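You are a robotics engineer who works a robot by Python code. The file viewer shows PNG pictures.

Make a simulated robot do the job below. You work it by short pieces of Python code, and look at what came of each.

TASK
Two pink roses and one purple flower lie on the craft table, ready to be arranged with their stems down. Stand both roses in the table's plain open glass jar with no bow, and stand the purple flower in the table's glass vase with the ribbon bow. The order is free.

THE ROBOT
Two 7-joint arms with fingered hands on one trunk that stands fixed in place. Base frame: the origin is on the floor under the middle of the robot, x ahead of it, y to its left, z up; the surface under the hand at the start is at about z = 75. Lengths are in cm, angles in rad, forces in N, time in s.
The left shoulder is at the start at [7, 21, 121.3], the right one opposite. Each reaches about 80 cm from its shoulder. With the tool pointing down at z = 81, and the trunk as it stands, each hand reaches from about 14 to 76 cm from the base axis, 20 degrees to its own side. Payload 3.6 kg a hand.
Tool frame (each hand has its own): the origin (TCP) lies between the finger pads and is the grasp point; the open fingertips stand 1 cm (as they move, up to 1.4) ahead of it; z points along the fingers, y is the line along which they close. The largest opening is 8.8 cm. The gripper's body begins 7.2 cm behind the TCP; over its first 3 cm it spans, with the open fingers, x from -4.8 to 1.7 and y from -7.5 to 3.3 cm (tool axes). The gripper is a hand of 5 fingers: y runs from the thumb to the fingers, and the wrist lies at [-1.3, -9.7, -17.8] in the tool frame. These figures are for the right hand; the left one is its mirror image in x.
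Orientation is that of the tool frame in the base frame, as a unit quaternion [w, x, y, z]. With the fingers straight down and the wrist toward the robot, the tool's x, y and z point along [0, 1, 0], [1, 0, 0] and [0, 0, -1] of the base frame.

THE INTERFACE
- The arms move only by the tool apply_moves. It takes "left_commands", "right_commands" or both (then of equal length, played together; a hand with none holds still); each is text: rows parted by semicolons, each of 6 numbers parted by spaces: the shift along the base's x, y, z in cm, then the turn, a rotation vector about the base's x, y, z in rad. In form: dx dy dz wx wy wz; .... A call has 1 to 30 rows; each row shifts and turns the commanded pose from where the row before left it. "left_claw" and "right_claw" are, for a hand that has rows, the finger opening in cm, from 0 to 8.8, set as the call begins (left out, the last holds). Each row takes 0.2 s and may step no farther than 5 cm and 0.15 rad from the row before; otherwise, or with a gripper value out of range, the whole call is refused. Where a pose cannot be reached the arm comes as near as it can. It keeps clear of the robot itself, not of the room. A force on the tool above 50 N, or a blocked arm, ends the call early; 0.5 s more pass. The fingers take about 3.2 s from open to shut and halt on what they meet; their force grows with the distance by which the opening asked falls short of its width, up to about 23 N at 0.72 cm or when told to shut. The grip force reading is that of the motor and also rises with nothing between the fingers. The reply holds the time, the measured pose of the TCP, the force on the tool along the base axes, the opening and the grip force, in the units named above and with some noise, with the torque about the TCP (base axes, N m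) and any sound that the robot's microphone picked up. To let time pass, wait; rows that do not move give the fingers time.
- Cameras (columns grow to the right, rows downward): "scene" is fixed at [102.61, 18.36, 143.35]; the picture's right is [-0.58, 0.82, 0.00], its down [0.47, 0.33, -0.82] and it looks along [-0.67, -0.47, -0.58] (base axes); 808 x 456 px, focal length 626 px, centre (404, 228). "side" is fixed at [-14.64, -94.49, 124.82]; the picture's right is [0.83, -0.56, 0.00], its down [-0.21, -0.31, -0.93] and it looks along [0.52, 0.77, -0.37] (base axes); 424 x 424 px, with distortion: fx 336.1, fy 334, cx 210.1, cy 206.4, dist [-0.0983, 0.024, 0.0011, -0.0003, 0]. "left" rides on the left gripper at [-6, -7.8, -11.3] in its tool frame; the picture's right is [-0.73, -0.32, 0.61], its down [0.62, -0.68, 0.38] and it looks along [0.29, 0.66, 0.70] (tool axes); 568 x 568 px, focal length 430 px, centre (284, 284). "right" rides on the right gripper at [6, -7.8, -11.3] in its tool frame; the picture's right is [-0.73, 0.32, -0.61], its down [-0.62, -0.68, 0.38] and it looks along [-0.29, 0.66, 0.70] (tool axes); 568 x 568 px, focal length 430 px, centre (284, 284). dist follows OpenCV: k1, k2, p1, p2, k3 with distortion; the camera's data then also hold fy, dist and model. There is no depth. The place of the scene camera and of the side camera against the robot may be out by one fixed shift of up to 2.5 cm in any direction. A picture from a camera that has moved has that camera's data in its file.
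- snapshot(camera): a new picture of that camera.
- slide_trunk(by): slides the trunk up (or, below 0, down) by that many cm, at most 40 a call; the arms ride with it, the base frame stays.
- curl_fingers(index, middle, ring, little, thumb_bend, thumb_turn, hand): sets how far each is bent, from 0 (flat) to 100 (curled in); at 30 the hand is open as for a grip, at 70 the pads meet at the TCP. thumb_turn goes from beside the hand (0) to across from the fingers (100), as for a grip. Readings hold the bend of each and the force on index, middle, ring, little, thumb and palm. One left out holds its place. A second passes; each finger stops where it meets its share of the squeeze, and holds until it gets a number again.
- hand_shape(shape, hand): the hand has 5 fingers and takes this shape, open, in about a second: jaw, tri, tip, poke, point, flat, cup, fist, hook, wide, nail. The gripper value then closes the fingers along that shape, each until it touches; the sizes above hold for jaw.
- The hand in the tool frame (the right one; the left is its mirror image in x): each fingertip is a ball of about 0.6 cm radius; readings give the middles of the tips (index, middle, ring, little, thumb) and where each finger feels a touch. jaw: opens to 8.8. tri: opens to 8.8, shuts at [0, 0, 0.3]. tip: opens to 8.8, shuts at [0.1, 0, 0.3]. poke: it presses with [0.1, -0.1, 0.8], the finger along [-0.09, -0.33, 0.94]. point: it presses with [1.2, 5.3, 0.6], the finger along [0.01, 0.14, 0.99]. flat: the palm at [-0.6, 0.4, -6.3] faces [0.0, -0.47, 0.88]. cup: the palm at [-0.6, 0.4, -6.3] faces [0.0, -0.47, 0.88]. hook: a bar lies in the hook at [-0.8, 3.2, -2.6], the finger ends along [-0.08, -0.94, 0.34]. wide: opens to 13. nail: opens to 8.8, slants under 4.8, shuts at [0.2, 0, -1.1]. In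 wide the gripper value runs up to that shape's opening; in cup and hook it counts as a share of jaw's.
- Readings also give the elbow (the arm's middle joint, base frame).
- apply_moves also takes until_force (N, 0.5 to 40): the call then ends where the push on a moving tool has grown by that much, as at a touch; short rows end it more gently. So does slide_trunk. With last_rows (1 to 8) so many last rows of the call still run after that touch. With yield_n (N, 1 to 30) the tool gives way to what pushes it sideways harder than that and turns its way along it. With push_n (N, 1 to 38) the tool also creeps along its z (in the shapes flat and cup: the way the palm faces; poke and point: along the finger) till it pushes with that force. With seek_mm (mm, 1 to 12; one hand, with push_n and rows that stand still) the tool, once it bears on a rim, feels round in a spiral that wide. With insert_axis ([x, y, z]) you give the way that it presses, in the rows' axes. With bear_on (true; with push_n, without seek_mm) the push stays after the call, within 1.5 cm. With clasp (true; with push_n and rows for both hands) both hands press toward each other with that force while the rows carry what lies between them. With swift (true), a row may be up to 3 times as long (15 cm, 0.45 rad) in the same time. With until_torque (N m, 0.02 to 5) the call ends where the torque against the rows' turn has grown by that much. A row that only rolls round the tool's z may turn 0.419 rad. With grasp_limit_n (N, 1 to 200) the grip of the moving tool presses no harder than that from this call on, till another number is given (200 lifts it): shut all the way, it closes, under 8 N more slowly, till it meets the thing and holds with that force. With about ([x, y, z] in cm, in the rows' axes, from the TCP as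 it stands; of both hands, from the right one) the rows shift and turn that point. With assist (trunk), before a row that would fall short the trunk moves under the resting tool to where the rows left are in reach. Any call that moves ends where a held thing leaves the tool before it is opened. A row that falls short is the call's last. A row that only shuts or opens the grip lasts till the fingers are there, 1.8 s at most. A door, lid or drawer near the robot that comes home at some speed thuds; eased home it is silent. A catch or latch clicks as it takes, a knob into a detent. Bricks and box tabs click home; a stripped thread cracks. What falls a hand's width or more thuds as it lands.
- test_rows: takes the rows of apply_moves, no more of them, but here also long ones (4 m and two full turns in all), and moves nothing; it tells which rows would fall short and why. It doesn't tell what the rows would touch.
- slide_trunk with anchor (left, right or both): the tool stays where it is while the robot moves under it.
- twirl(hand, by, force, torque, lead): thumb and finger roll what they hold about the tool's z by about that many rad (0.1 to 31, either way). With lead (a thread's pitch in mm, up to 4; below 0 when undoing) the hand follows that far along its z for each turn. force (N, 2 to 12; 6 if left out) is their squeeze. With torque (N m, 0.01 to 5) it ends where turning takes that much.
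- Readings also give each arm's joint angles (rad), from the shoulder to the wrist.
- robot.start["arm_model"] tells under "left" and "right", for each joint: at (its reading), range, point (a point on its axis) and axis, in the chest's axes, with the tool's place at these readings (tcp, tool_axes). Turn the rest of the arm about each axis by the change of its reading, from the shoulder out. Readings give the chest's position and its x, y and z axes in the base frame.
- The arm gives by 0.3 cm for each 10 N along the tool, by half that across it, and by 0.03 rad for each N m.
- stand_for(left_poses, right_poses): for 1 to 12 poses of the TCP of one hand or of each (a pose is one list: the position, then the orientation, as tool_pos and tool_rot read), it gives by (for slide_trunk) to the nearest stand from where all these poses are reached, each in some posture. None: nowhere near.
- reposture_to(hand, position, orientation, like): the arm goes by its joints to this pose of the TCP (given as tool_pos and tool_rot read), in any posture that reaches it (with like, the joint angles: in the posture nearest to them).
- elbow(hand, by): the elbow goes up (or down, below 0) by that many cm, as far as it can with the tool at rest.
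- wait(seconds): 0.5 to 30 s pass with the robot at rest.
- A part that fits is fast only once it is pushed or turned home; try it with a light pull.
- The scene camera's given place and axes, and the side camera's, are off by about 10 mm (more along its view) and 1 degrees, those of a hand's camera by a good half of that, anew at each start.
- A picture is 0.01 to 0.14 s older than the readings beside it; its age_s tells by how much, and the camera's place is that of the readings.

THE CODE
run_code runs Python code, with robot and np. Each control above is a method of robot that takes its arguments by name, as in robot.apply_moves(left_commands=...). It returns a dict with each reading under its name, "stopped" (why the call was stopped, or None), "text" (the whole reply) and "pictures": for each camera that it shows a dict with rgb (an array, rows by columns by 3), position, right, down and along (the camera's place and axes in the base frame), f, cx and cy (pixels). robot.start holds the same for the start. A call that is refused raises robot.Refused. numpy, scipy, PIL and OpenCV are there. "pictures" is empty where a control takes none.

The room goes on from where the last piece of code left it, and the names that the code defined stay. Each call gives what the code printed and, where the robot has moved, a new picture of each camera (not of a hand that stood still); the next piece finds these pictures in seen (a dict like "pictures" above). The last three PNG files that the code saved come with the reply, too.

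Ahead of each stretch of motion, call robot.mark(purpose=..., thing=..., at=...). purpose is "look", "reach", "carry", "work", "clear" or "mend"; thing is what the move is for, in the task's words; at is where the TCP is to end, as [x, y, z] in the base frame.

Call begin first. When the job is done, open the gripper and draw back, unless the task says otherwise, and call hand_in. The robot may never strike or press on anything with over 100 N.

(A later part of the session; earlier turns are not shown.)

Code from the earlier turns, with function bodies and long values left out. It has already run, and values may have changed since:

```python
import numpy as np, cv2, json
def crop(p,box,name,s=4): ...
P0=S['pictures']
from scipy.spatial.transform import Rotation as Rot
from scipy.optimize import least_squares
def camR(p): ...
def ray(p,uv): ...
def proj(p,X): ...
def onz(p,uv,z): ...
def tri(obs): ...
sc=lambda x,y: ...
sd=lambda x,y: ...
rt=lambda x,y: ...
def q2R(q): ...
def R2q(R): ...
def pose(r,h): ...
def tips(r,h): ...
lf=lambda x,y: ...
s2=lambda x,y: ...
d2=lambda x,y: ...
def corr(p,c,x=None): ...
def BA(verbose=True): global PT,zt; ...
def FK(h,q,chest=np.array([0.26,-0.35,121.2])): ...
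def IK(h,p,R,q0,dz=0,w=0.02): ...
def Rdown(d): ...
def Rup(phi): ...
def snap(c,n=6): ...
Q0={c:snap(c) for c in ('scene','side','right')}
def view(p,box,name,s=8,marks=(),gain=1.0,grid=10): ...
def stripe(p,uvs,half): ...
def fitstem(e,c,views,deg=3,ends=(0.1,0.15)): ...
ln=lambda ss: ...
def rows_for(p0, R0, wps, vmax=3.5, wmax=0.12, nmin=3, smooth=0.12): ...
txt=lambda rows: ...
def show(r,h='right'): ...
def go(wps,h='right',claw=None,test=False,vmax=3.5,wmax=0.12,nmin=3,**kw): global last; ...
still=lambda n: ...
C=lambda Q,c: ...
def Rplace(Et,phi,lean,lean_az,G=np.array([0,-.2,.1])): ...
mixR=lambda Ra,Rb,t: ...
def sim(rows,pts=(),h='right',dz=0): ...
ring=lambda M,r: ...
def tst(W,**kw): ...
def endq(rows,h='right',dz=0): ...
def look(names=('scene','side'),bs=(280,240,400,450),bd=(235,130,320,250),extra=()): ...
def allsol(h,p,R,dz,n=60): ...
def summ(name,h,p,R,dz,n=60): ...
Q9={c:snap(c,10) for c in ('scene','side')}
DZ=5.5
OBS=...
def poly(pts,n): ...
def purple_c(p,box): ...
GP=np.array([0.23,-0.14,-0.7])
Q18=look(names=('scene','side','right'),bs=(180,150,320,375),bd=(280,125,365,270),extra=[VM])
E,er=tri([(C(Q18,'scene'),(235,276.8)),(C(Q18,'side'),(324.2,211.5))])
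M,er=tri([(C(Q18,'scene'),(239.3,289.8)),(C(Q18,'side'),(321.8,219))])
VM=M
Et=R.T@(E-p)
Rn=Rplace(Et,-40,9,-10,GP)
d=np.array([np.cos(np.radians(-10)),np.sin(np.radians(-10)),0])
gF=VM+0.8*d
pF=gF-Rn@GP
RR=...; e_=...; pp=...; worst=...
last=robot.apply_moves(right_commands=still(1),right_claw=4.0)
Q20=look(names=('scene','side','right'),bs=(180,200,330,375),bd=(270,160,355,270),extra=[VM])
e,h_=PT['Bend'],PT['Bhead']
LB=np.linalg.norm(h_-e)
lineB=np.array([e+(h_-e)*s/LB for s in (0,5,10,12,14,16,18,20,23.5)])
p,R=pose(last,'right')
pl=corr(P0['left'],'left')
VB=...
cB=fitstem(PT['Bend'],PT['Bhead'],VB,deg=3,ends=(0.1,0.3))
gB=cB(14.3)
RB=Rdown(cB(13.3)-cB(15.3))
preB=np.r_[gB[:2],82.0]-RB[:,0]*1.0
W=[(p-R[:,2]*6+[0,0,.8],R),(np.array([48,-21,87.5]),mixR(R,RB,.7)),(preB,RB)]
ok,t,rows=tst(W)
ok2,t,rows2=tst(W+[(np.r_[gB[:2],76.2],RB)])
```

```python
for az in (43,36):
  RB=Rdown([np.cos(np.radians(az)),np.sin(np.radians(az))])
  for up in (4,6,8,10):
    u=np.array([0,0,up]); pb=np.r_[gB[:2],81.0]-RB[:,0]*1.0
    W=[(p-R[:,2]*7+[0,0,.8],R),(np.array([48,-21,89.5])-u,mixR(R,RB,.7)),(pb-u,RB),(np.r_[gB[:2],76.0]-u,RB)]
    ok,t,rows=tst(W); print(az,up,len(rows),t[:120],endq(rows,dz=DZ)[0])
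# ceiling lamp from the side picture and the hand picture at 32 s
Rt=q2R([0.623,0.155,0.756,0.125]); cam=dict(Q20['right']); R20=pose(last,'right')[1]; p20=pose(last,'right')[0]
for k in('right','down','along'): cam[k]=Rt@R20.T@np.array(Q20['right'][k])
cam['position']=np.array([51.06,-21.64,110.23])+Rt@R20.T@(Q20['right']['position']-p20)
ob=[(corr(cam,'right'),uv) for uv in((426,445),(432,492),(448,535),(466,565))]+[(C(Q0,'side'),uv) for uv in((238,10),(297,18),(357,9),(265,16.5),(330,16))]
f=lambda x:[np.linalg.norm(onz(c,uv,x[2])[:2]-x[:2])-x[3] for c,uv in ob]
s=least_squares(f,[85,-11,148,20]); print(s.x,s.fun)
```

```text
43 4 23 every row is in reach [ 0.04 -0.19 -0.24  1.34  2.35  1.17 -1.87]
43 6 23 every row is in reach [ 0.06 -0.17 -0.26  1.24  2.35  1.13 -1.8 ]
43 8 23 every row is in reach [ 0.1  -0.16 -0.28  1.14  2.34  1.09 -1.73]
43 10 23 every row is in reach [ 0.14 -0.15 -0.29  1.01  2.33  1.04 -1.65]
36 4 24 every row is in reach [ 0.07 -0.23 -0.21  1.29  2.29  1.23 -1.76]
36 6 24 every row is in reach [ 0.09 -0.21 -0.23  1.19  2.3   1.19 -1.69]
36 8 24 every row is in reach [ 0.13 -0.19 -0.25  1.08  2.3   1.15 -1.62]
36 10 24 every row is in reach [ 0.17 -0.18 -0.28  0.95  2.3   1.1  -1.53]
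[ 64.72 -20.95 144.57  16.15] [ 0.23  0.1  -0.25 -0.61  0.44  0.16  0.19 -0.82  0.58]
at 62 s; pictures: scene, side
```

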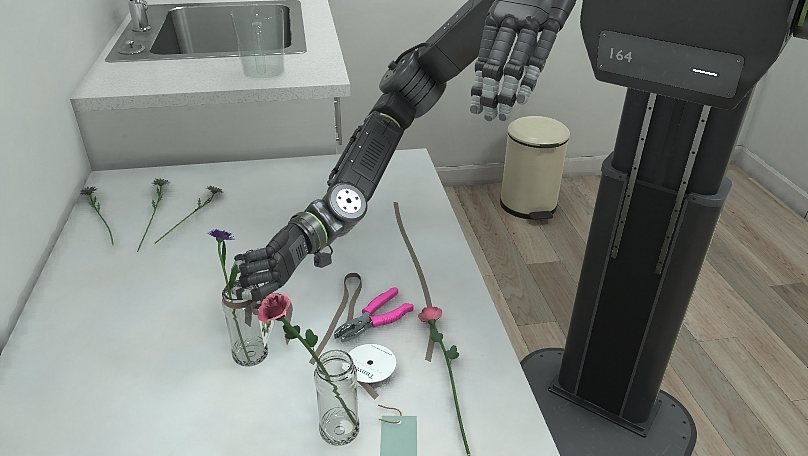

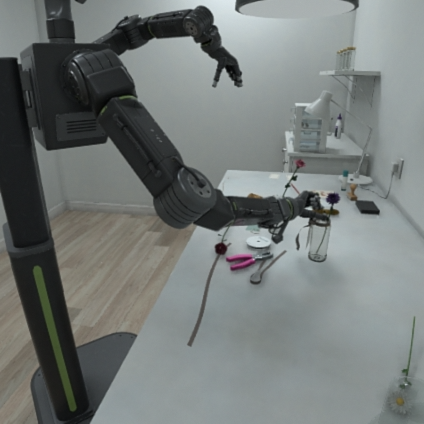

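```python
p,R=pose(last,'right')
W=[(p-R[:,2]*7+[0,0,.5],R)]
ok,t,rows=tst(W,vmax=2.5); print(t)
assert ok
robot.mark(purpose='clear',thing='purple flower',at=[float(v) for v in W[0][0]])
go(W,vmax=2.5)
assert last['stopped'] is None
robot.mark(purpose='reach',thing='pink rose',at=[float(gB[0]),float(gB[1]),76.0])
last=robot.slide_trunk(by=5); show(last); DZ=last['chest position'][2]-121.2
assert last['stopped'] is None
last=robot.hand_shape(shape='tri',hand='right')
p,R=pose(last,'right')
RB=Rdown([np.cos(np.radians(38)),np.sin(np.radians(38))]); preB=np.r_[gB[:2],81.0]-RB[:,0]*1.0
W=[(np.array([47,-18,87.]),mixR(R,RB,.8)),(preB,RB)]
ok,t,rows=tst(W); print(len(rows),t)
if ok: go(W,claw=2.8)
Q21={c:snap(c) for c in ('scene','side','right')}; L21=last
T=tips(last,'right'); pts=np.r_[cB([6,8,10,12,14,15,16,20,23.5]),T[[0,1,4]]]
view(Q21['right'],(0,0,568,568),'a.png',2.4,proj(C(Q21,'right'),np.r_[pts,[PT['lr2'],PT['jbase'],PT['g3'],PT['spool'],PT['vbase']]]),1.5,20)
view(Q21['scene'],(400,290,500,400),'b.png',10,proj(C(Q21,'scene'),pts),1.2)
view(Q21['side'],(195,200,255,265),'c.png',14,proj(C(Q21,'side'),pts),1.4)
```

```text
every row is in reach
stopped: None | t 63.5
   tool_pos [56.47, -35.65, 91.82]
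   tool_rot [0.619, 0.29, 0.701, -0.205]
   wrist_force [-0.4, 1.2, 0.3]
   grip_width 4.06
   finger_force 0.0
   finger forces [0.0, 0.0, 0.0, 0.0, 0.1, 0.1]
   fingertips [[0.08, 2.48, -1.03], [-0.75, -0.42, -3.95], [-2.03, -0.6, -4.73], [-3.0, -0.67, -5.23], [0.17, -2.71, -1.04]]
   joint angles [0.084, 0.819, -0.581, 1.669, 2.028, 0.571, -2.611]
   elbow [11.42, -42.29, 104.73]
   chest [0.24, -0.11, 126.71]
  > right joints allow a turn about the tool's z of: [3.316, -0.349]
stopped: None | t 64.7
   tool_pos [56.56, -35.63, 96.64]
   tool_rot [0.619, 0.291, 0.701, -0.204]
   wrist_force [-0.2, 0.3, -0.1]
   grip_width 4.06
   finger_force 0.1
   finger forces [0.0, 0.0, 0.1, 0.0, 0.0, 0.1]
   fingertips [[0.08, 2.48, -1.03], [-0.75, -0.42, -3.95], [-2.03, -0.6, -4.73], [-3.0, -0.67, -5.23], [0.17, -2.71, -1.04]]
   joint angles [0.084, 0.813, -0.581, 1.66, 2.018, 0.565, -2.602]
   elbow [11.57, -42.25, 109.42]
   chest [0.39, -0.1, 131.7]
20 every row is in reach
stopped: None | t 70.9
   tool_pos [44.82, -13.28, 81.15]
   tool_rot [0.0, 0.945, 0.328, -0.004]
   wrist_force [-0.1, 0.2, 0.4]
   grip_width 2.91
   finger_force 0.1
   finger forces [0.0, 0.0, 0.0, 0.0, 0.0, 0.1]
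   fingertips [[0.82, 2.05, 0.3], [-0.74, 1.99, 0.38], [-2.03, -0.6, -4.73], [-3.0, -0.67, -5.23], [-0.04, -2.08, 0.09]]
   joint angles [0.024, -0.101, -0.358, 1.531, 2.433, 1.407, -1.834]
   elbow [10.59, -17.07, 101.33]
   chest [0.31, -0.08, 131.75]
  > right joints allow a turn about the tool's z of: [0.0, -0.698]
at 71 s; pictures: scene, right, left, side, a.png, b.png, c.png
```

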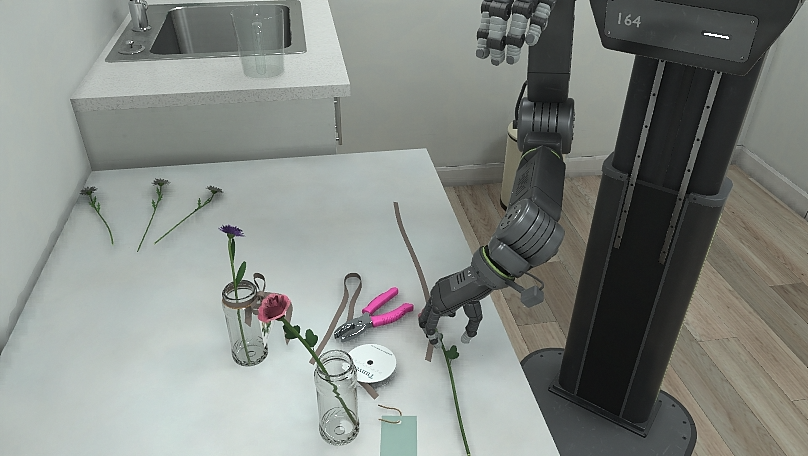

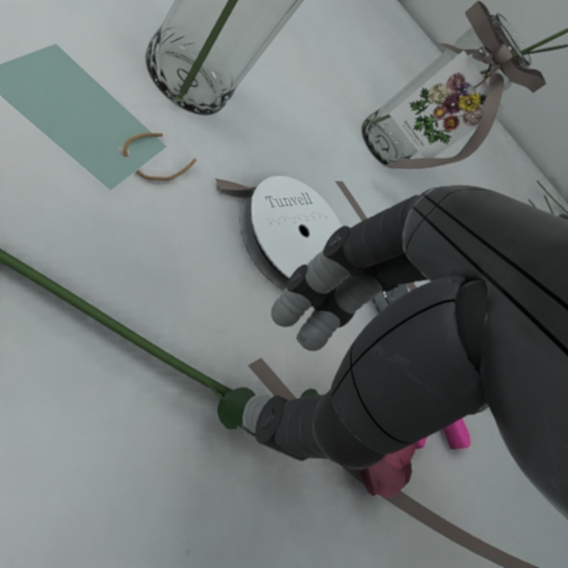

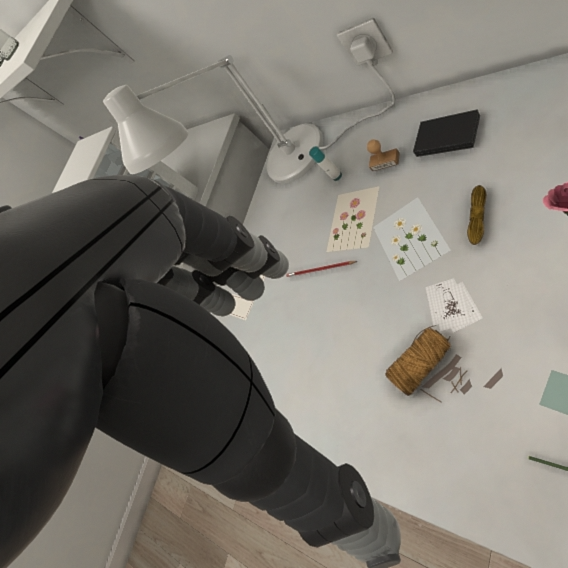

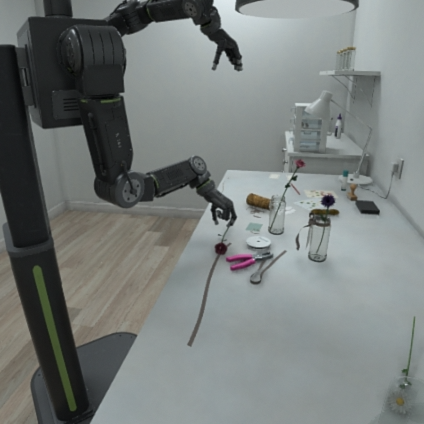

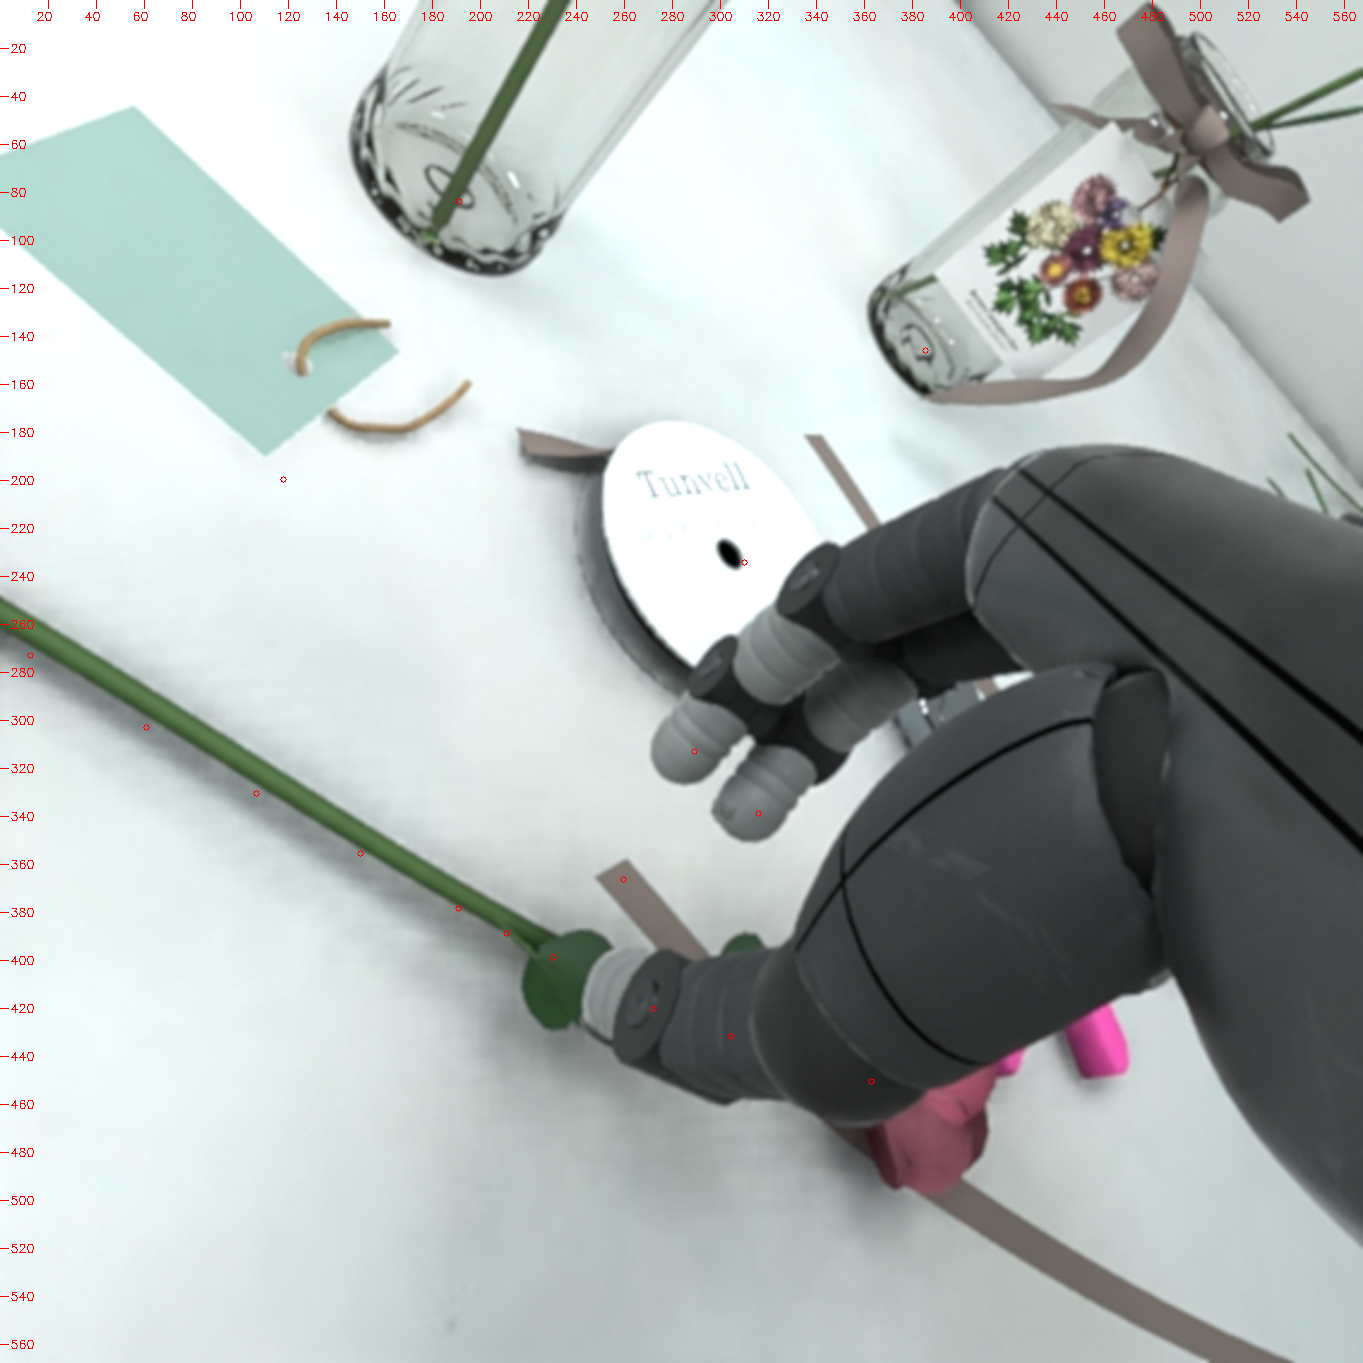

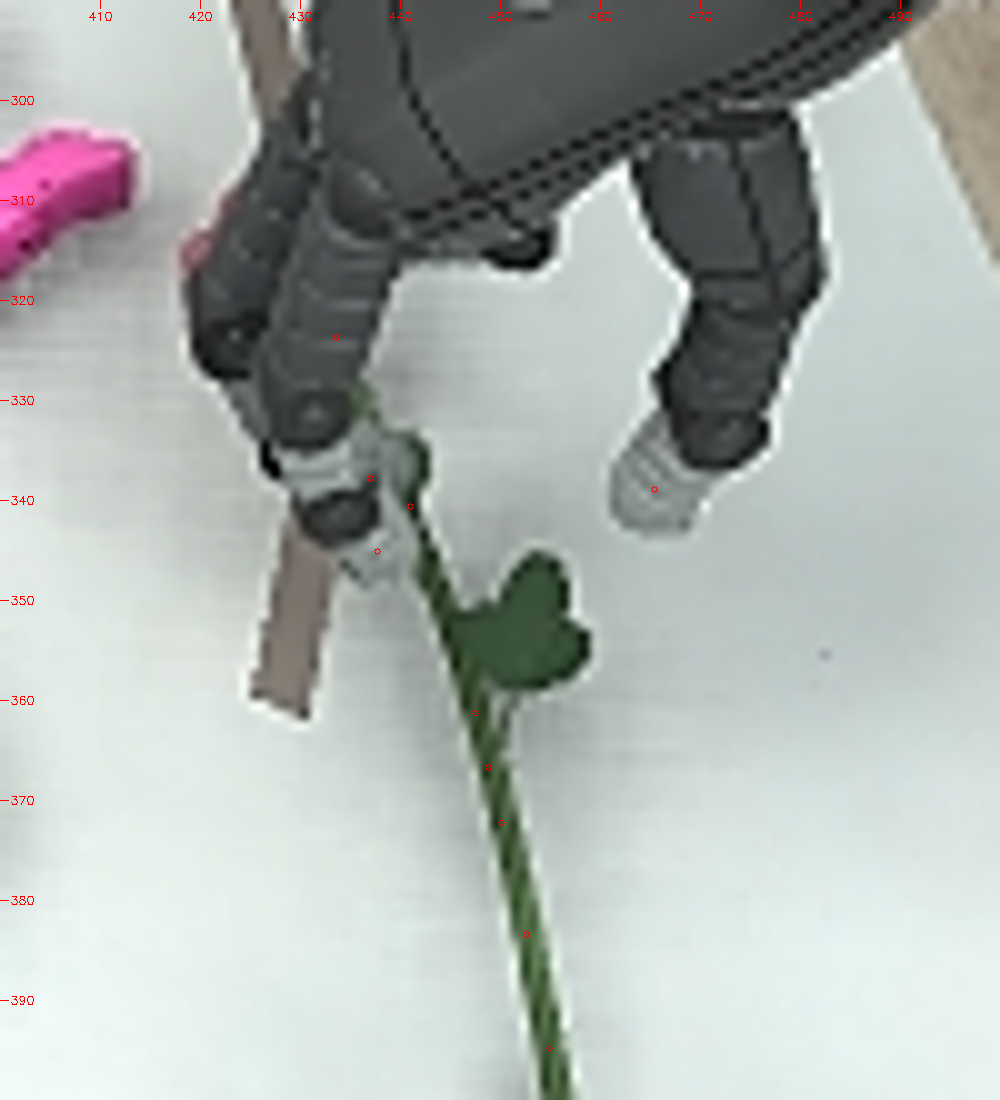

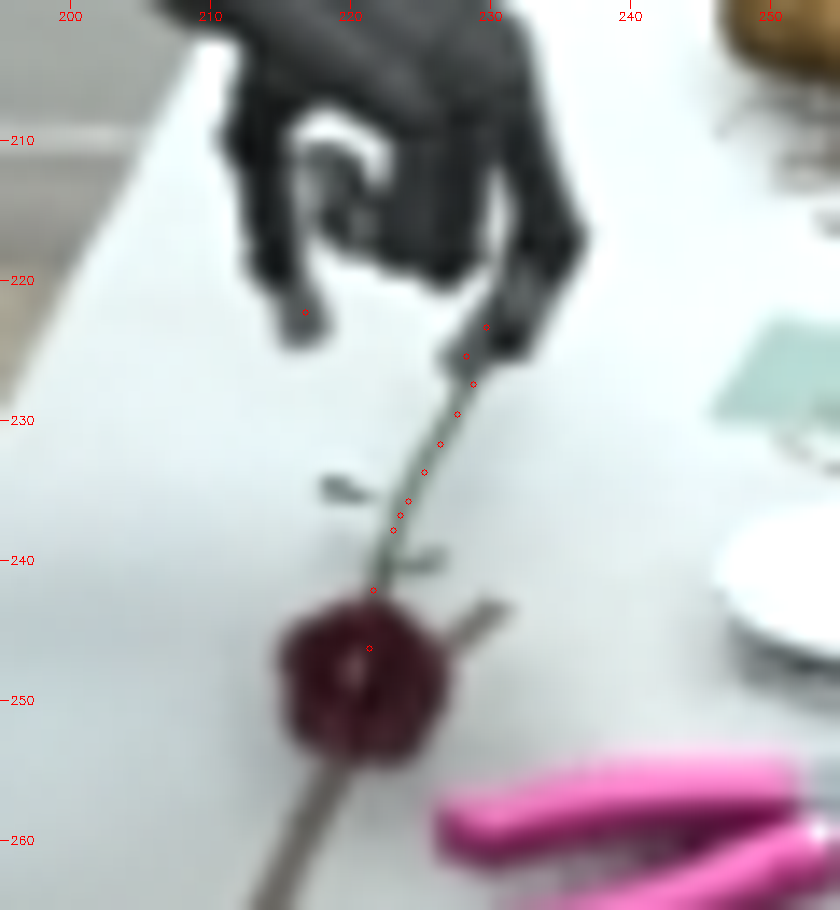

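```python
OBS+=[('right',Q21['right'],k,uv,2) for k,uv in dict(g3=(110.5,189.8),g1=(56,44),lr2=(255,361.5),spool=(304,230.8),jbase=(187.5,78),vbase=(382,143),rib=(339,181.5)).items()]
BA(); print(PT['jmouth'],PT['jbase'])
pr=C(Q21,'right')
VB2=[(C(Q20,'scene'),VB[0][1]),(C(Q9,'side'),VB[1][1]),(corr(P0['left'],'left'),VB[2][1]),(pr,stripe(pr,poly([(8,260),(100,317),(200,377)],18),12)[:,:2])]
cB=fitstem(PT['Bend'],PT['Bhead'],VB2,deg=3,ends=(0.1,0.3)); print(np.c_[[0,5,10,13,14,15,16,20],cB([0,5,10,13,14,15,16,20])])
print('leaf',tri([(C(Q21,'scene'),(452.5,354)),(C(Q21,'side'),(219.5,235.2)),(pr,(240,410))]))
print('A head',tri([(C(Q21,'scene'),(274.5,307)),(C(Q21,'side'),(300,163.5))]))
print('A leaf',tri([(C(Q21,'scene'),(311,338)),(C(Q21,'side'),(287.5,186))]),tri([(C(Q21,'scene'),(291,332)),(C(Q21,'side'),(294.7,178))]))
print(tips(last,'right')[[0,1,4]])
```

```text
z 75.03736433494281 shift [0.26 0.55 1.91]
scene [-0.18 -1.55 -2.67] [ 0.78  0.41 -0.31]
side [-0.61 -2.05  0.54] [ 0.13 -0.07  0.49]
right [-0.29  0.15 -0.41] [0.2  0.22 0.27]
left [-0.32 -0.12  0.76] [ 0.26 -0.6  -0.12]
[ 63.38 -19.32  88.04] [ 63.49 -19.35  75.18]
fit rms 0.3078531952156348
[[  0.    56.65  -2.92  75.23]
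 [  5.    53.06  -6.39  75.53]
 [ 10.    49.29  -9.69  75.76]
 [ 13.    47.03 -11.66  75.9 ]
 [ 14.    46.28 -12.33  75.95]
 [ 15.    45.55 -13.    76.01]
 [ 16.    44.82 -13.69  76.07]
 [ 20.    42.05 -16.56  76.37]]
leaf (array([ 43.87, -13.29,  77.04]), array([0.11, 0.22, 0.13]))
A head (array([ 68.84, -22.7 ,  99.52]), array([0.03, 0.03]))
A leaf (array([ 64.9 , -21.6 ,  92.28]), array([0.05, 0.05])) (array([ 67.31, -22.29,  94.77]), array([0.04, 0.04]))
[[ 46.73 -14.38  80.84]
 [ 45.47 -15.3   80.77]
 [ 43.5  -11.67  81.07]]
at 71 s; pictures: none, as the robot has not moved
```

```python
gB=cB(14.2); gB[2]=76.02; gB[:2]+=[-0.08,0.03]
robot.mark(purpose='reach',thing='pink rose',at=[float(v) for v in gB])
W=[(gB+[0,0,2.2],RB),(gB,RB)]
ok,t,rows=tst(W,vmax=1.3); print(t); assert ok
go(W,vmax=1.3); print(tips(last,'right')[[0,1,4]])
if last['stopped'] is None and abs(last['right_wrist_force'][2])<5 and last['right_tool_pos'][2]<76.16:
    last=robot.apply_moves(right_commands=still(3),right_claw=0,grasp_limit_n=7); show(last)
Q22={c:snap(c) for c in ('scene','side','right')}
view(Q22['right'],(100,200,568,568),'a.png',2.8,(),1.9,20)
view(Q22['scene'],(390,290,520,456),'b.png',8,(),1.2)
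view(Q22['side'],(195,205,255,270),'c.png',14,(),1.4)
```

```text
every row is in reach
stopped: None | t 73.0
   tool_pos [46.12, -12.5, 75.88]
   tool_rot [-0.002, 0.946, 0.325, 0.0]
   wrist_force [0.0, 0.1, 1.2]
   grip_width 2.95
   finger_force 0.1
   finger forces [0.6, 0.0, 0.0, 0.0, 1.2, 0.0]
   fingertips [[0.82, 2.05, 0.3], [-0.74, 1.99, 0.38], [-2.03, -0.6, -4.73], [-3.0, -0.67, -5.23], [-0.04, -2.08, 0.09]]
   joint angles [0.154, -0.021, -0.515, 1.25, 2.543, 1.333, -1.59]
   elbow [14.09, -19.13, 101.67]
   chest [0.29, -0.09, 131.8]
  > right_touch: [[1.12, 2.07, 1.0], -, -, -, [0.3, -2.36, 1.02]]
  > right joints allow a turn about the tool's z of: [0.175, -0.698]
[[ 48.03 -13.61  75.57]
 [ 46.76 -14.52  75.49]
 [ 44.81 -10.88  75.8 ]]
stopped: None | t 75.8
   tool_pos [46.08, -12.49, 75.86]
   tool_rot [-0.001, 0.946, 0.323, 0.0]
   wrist_force [0.4, -0.5, 1.4]
   grip_width 0.0
   finger_force 6.8
   finger forces [0.3, 0.0, 0.0, 0.0, 0.0, 0.0]
   fingertips [[0.65, 0.15, 0.28], [-0.73, 0.21, 0.19], [-1.93, -0.63, -5.27], [-3.07, -0.56, -5.8], [0.01, -0.38, 0.08]]
   joint angles [0.154, -0.023, -0.515, 1.248, 2.539, 1.335, -1.587]
   elbow [14.31, -18.98, 101.82]
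   chest [0.3, -0.09, 131.8]
  > right joints allow a turn about the tool's z of: [0.175, -0.698]
at 78 s; pictures: scene, right, side, a.png, b.png, c.png
```

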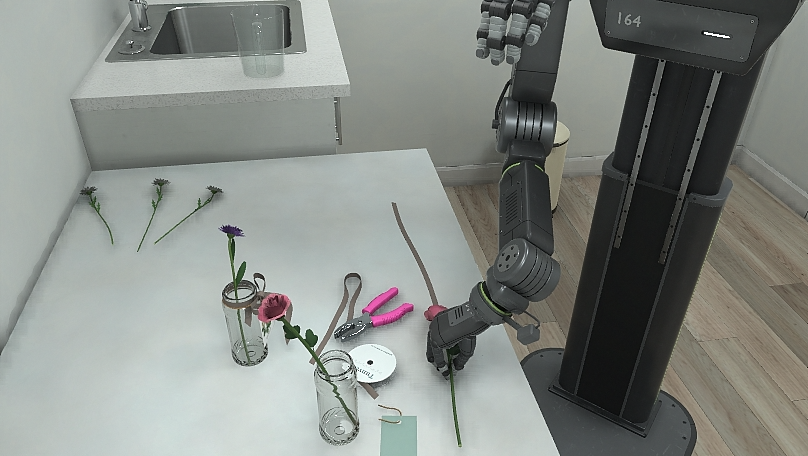

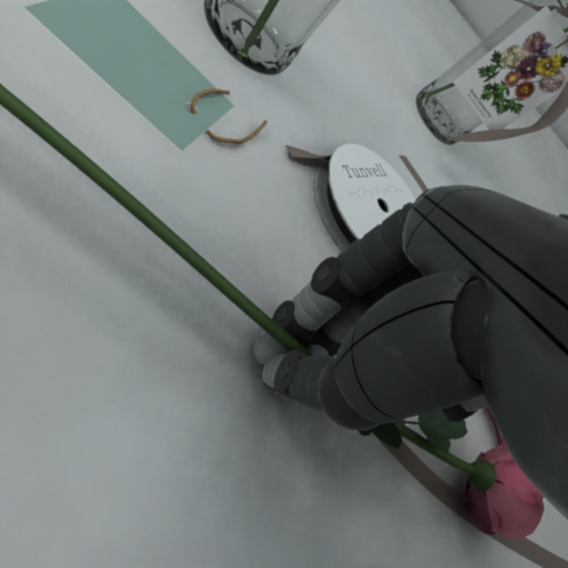

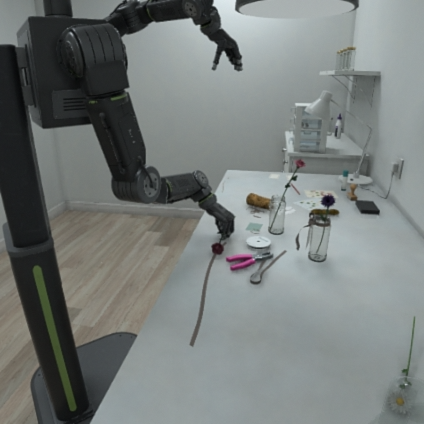

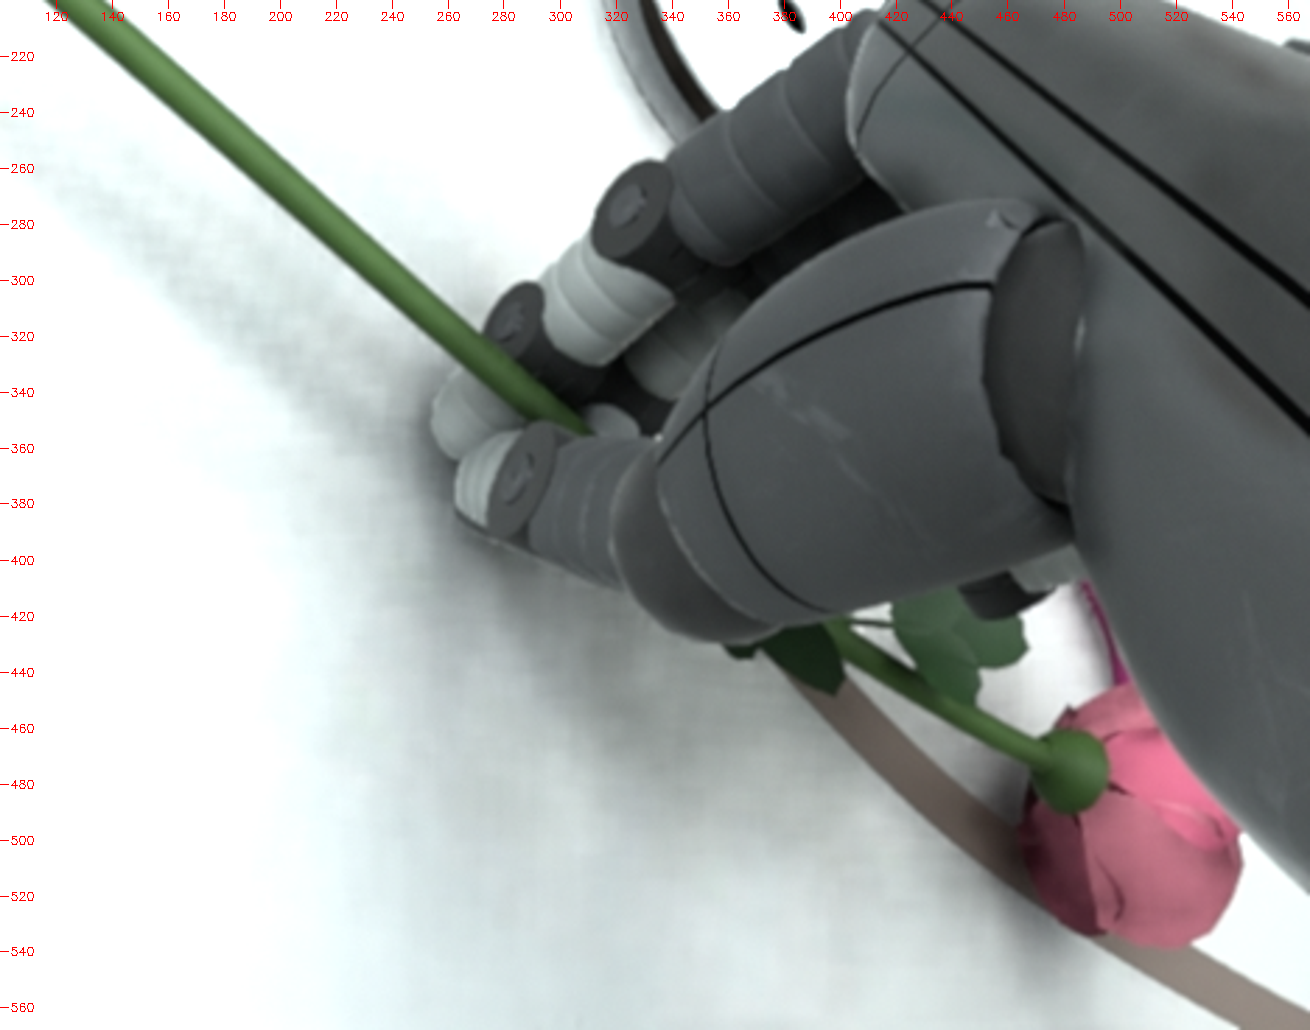

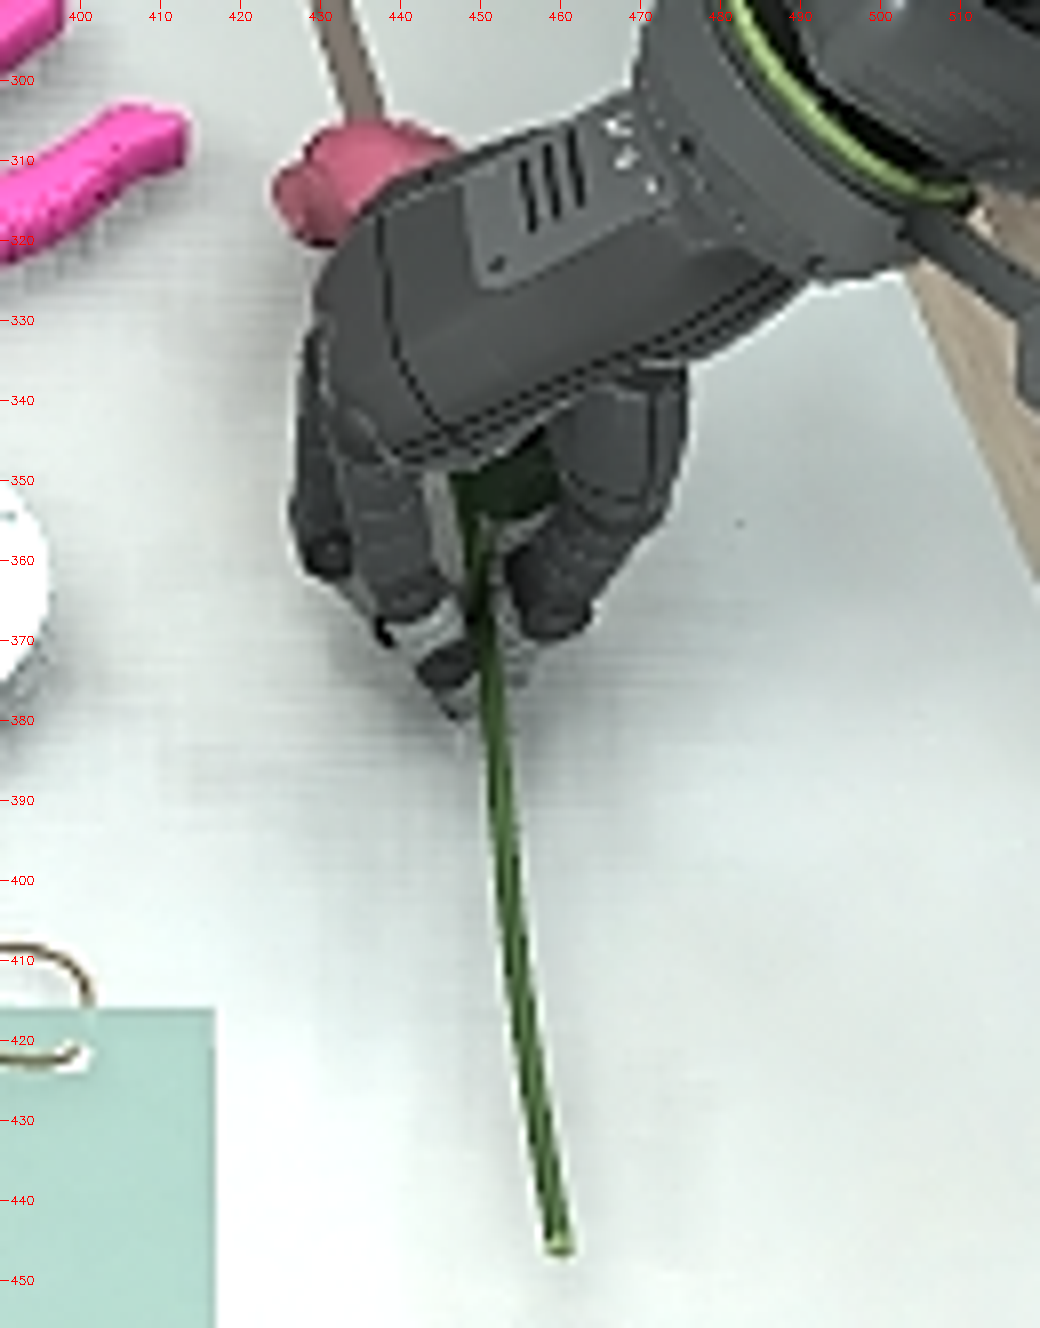

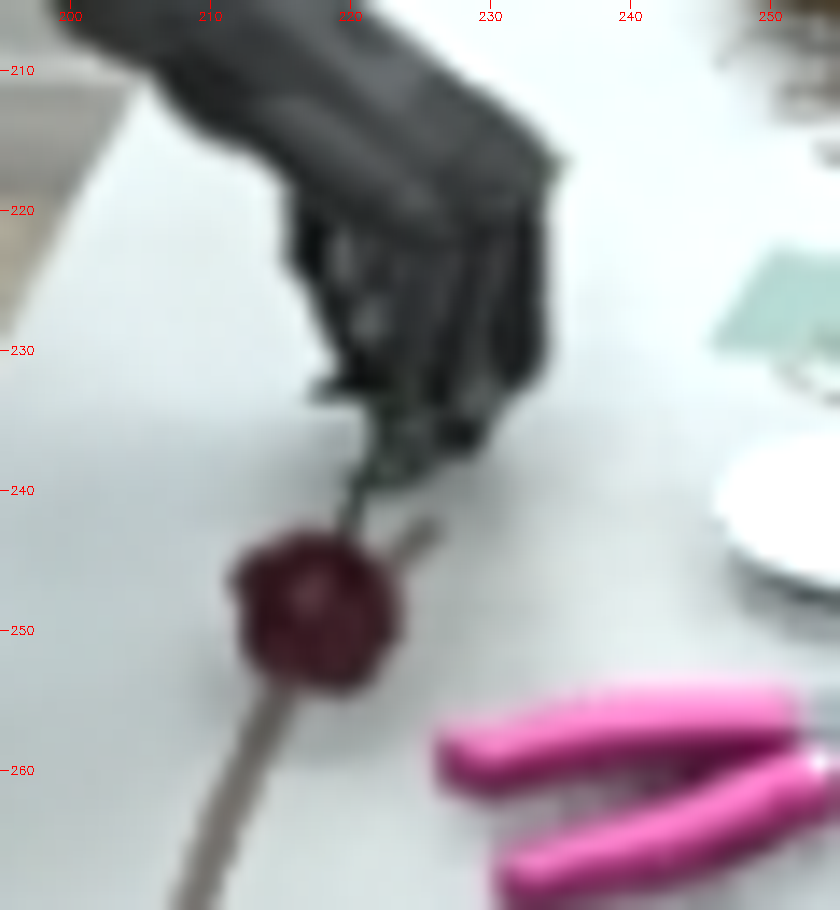

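```python
robot.mark(purpose='mend',thing='pink rose',at=[46.1,-12.5,78.5])
last=robot.apply_moves(right_commands=txt(np.r_[np.zeros((5,6)),[[0,0,.6,0,0,0],[0,0,1.2,0,0,0],[0,0,.8,0,0,0]]]),right_claw=2.6); show(last)
Q23={c:snap(c) for c in ('scene','side','right')}
T=tips(last,'right'); pts=np.r_[cB([0,6,8,10,12,14,15,16,20,23.5]),T[[0,1,4]]]
view(Q23['right'],(0,0,568,568),'a.png',2.4,proj(C(Q23,'right'),np.r_[pts,[PT['g3'],PT['spool']]]),1.5,20)
view(Q23['scene'],(390,290,520,456),'b.png',8,proj(C(Q23,'scene'),pts),1.2)
```

```text
stopped: None | t 80.9
   tool_pos [46.19, -12.36, 78.66]
   tool_rot [-0.002, 0.946, 0.323, 0.0]
   wrist_force [0.2, 0.2, 0.0]
   grip_width 2.48
   finger_force 0.0
   finger forces [0.1, 0.1, 0.0, 0.0, 0.0, 0.0]
   fingertips [[0.69, 1.89, 0.28], [-0.83, 1.93, 0.3], [-2.12, -0.62, -4.69], [-3.08, -0.66, -5.24], [0.02, -1.98, 0.33]]
   joint angles [0.127, -0.03, -0.487, 1.367, 2.531, 1.401, -1.662]
   elbow [13.5, -18.71, 101.73]
   chest [0.34, -0.09, 131.75]
  > right joints allow a turn about the tool's z of: [0.0, -0.698]
at 83 s; pictures: scene, right, side, a.png, b.png
```

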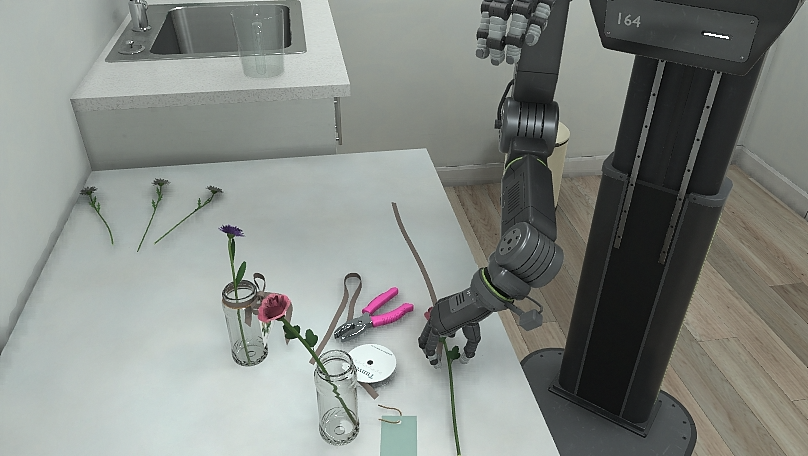

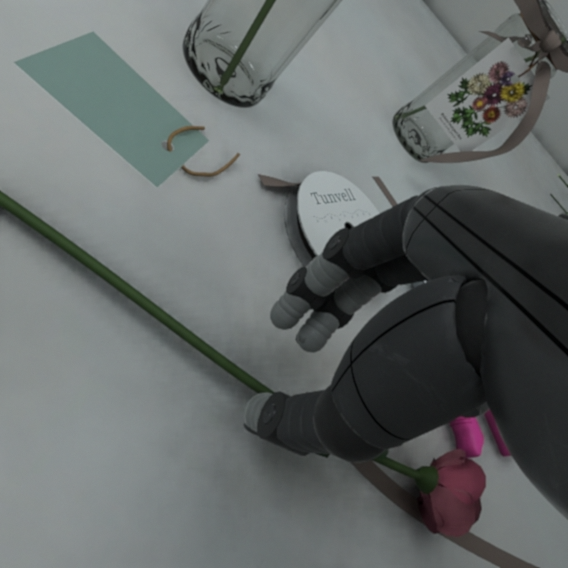

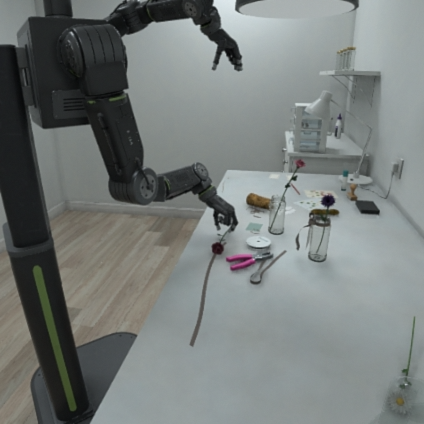

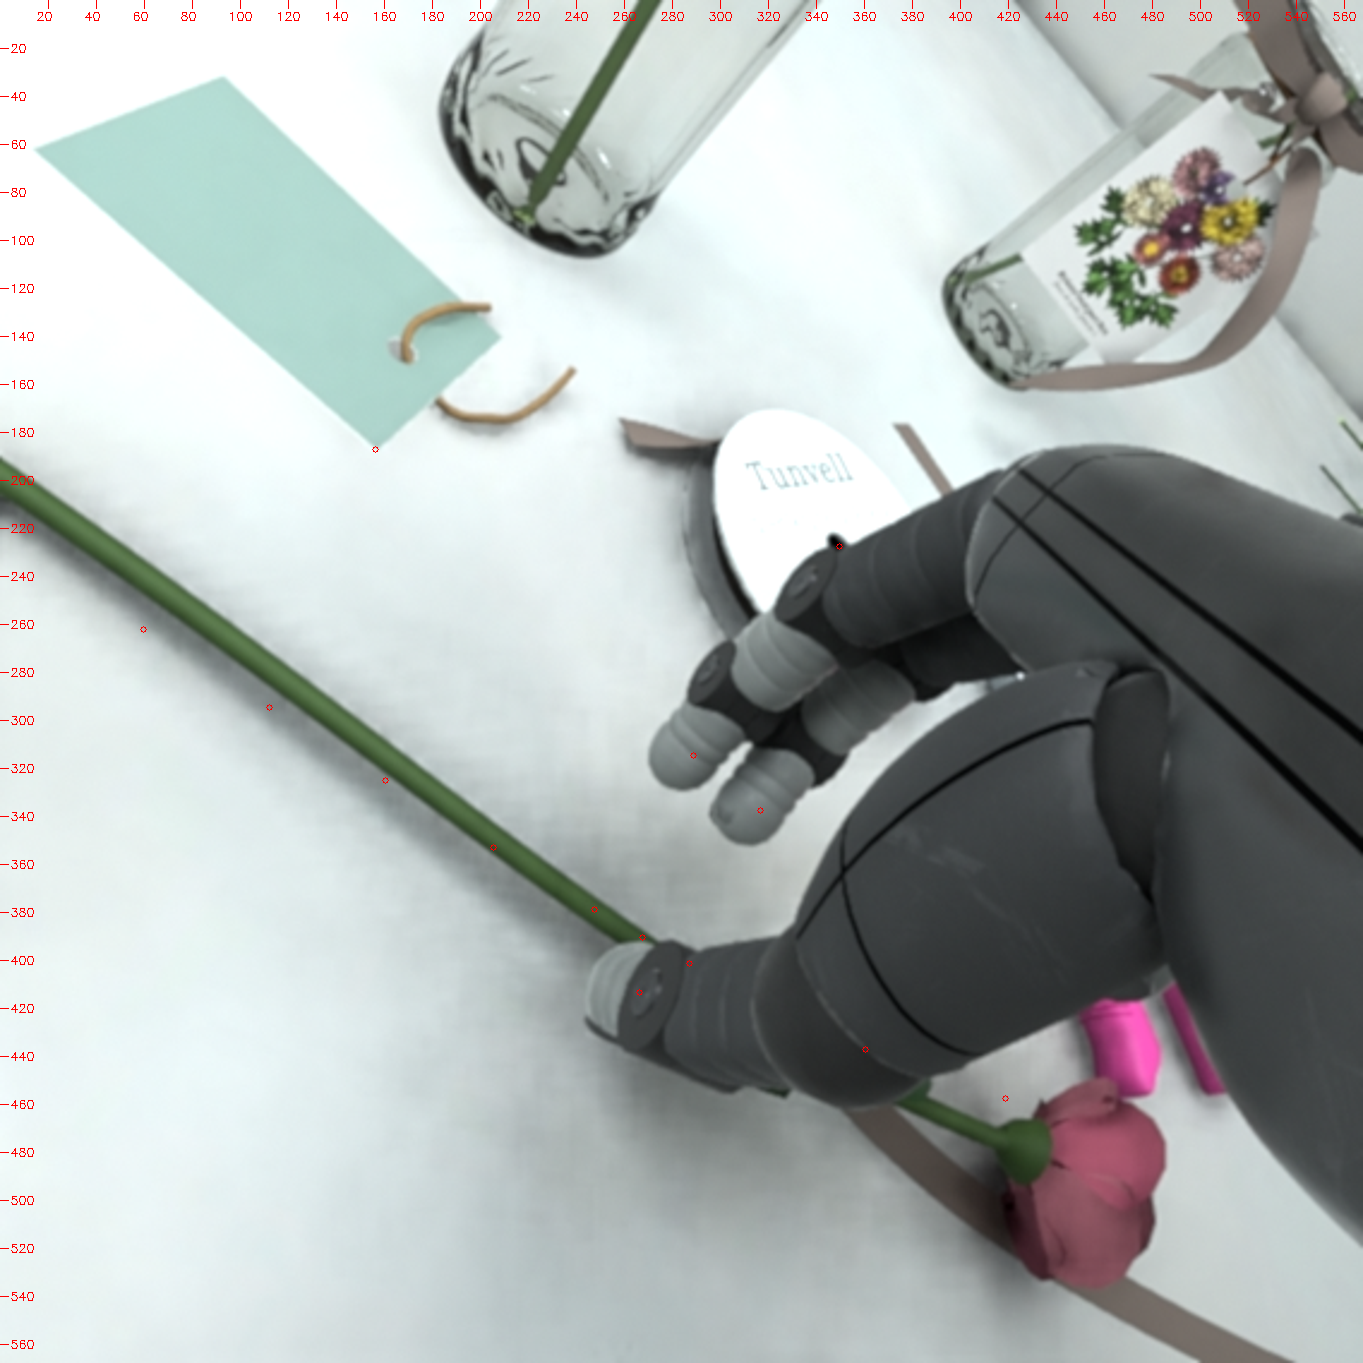

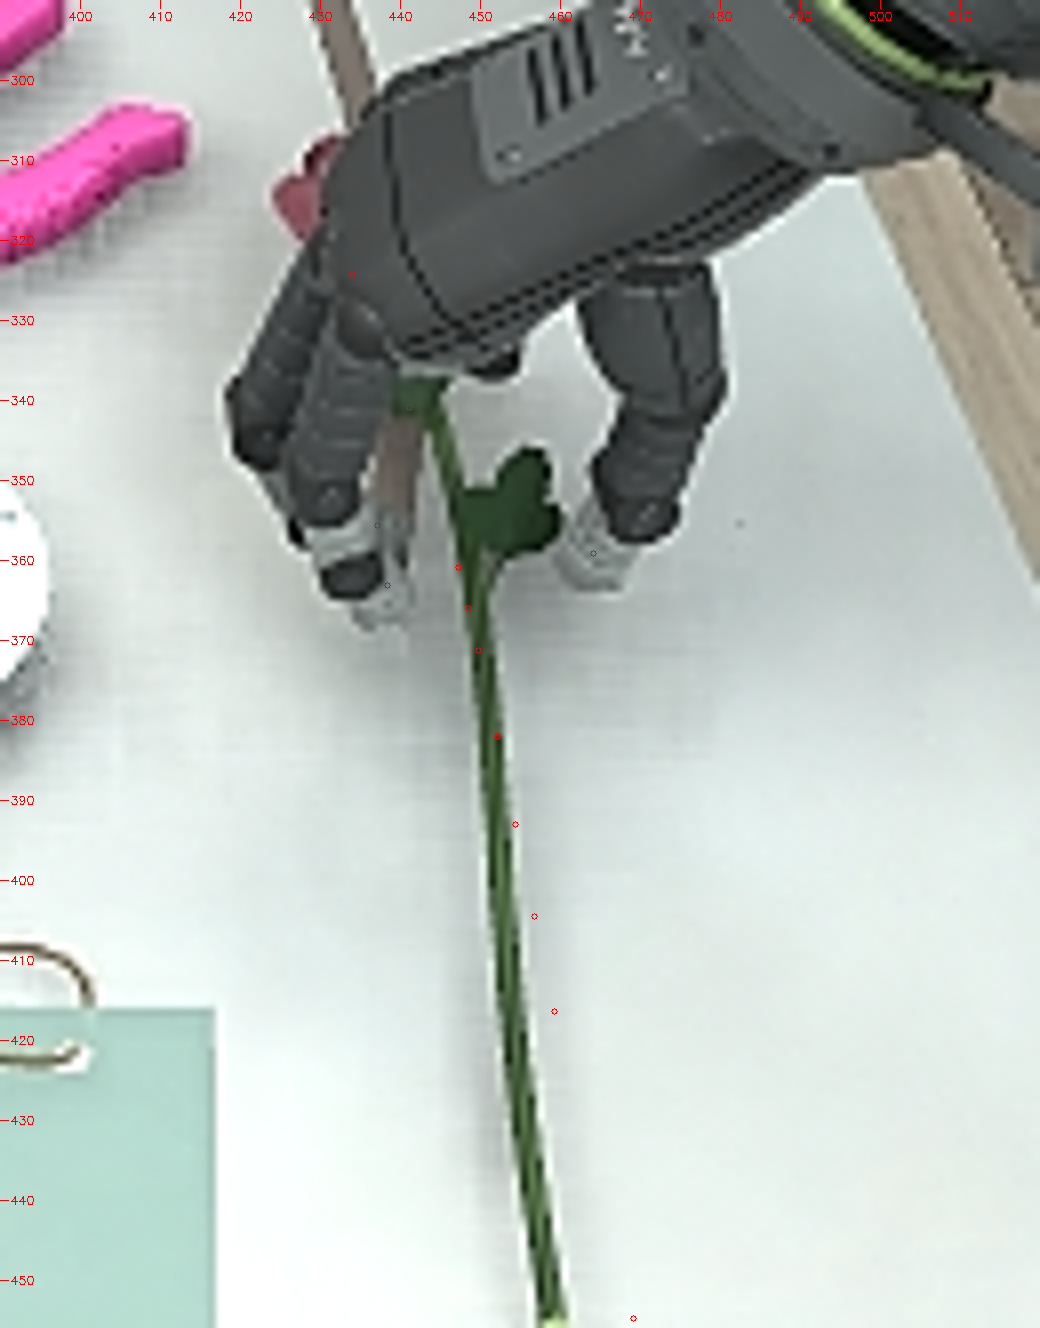

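```python
pr=C(Q23,'right'); ps=C(Q23,'scene')
eB=onz(ps,(459,455.3),75.27); kB=onz(pr,(418,476),76.85)
cB=fitstem(eB,kB,[(ps,np.r_[stripe(ps,poly([(458.3,450),(453.3,408),(450,372)],14),6)[:,:2],[[446,347]]]),(pr,stripe(pr,poly([(8,203),(130,297),(240,374)],18),12)[:,:2])],deg=3,ends=(0.1,0.3))
print(np.linalg.norm(eB-kB)); print(np.c_[[0,5,10,13,14,15,16,20],cB([0,5,10,13,14,15,16,20])])
gB=cB(14.0); RB0=Rdown(cB(13)-cB(15)); print(np.degrees(np.arctan2(RB0[1,0],RB0[0,0])))
RB=Rot.from_rotvec(RB0[:,1]*np.radians(-6)).as_matrix()@RB0
tg=gB-RB@np.array([0.25,-0.12,-0.8]); print(tg)
W=[(tg+[0,0,1.5],RB),(tg,RB)]
ok,t,rows=tst(W,vmax=1,nmin=14); print(t); assert ok
robot.mark(purpose='mend',thing='pink rose',at=[float(v) for v in tg])
last=robot.hand_shape(shape='nail',hand='right')
go(W,claw=1.5,vmax=1,nmin=14)
Q24={c:snap(c) for c in ('scene','side','right')}
p,R=pose(last,'right'); print(R.T@(gB-p),tips(last,'right')[[0,4]])
view(Q24['right'],(150,230,530,568),'a.png',3,[(300,353.5),(300,358)],1.8,20)
view(Q24['scene'],(410,320,500,410),'b.png',10,(),1.4)
```

```text
fit rms 0.33351534147273787
23.35841143336121
[[  0.    57.45  -3.89  75.17]
 [  5.    53.56  -7.03  75.42]
 [ 10.    49.51  -9.95  75.69]
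 [ 13.    47.07 -11.7   75.88]
 [ 14.    46.26 -12.29  75.94]
 [ 15.    45.47 -12.89  76.01]
 [ 16.    44.68 -13.5   76.08]
 [ 20.    41.64 -16.09  76.4 ]]
36.727033576354366
[ 46.07 -12.58  75.18]
every row is in reach
stopped: None | t 90.6
   tool_pos [46.0, -12.62, 75.09]
   tool_rot [0.017, 0.947, 0.316, -0.051]
   wrist_force [0.1, 0.3, -0.2]
   grip_width 1.39
   finger_force 0.0
   finger forces [0.0, 0.0, 0.0, 0.0, 0.0, 0.0]
   fingertips [[0.19, 1.35, -1.01], [-0.68, -0.29, -3.99], [-2.06, -0.56, -4.51], [-3.06, -0.68, -5.18], [0.17, -1.39, -1.13]]
   joint angles [0.246, -0.024, -0.593, 1.115, 2.597, 1.414, -1.56]
   elbow [16.89, -18.65, 102.54]
   chest [0.34, -0.09, 131.74]
  > right joints allow a turn about the tool's z of: [0.0, -0.698]
[ 0.32 -0.11 -0.89] [[ 47.05 -13.52  76.07]
 [ 45.4  -11.33  76.2 ]]
at 93 s; pictures: scene, right, side, a.png, b.png
```

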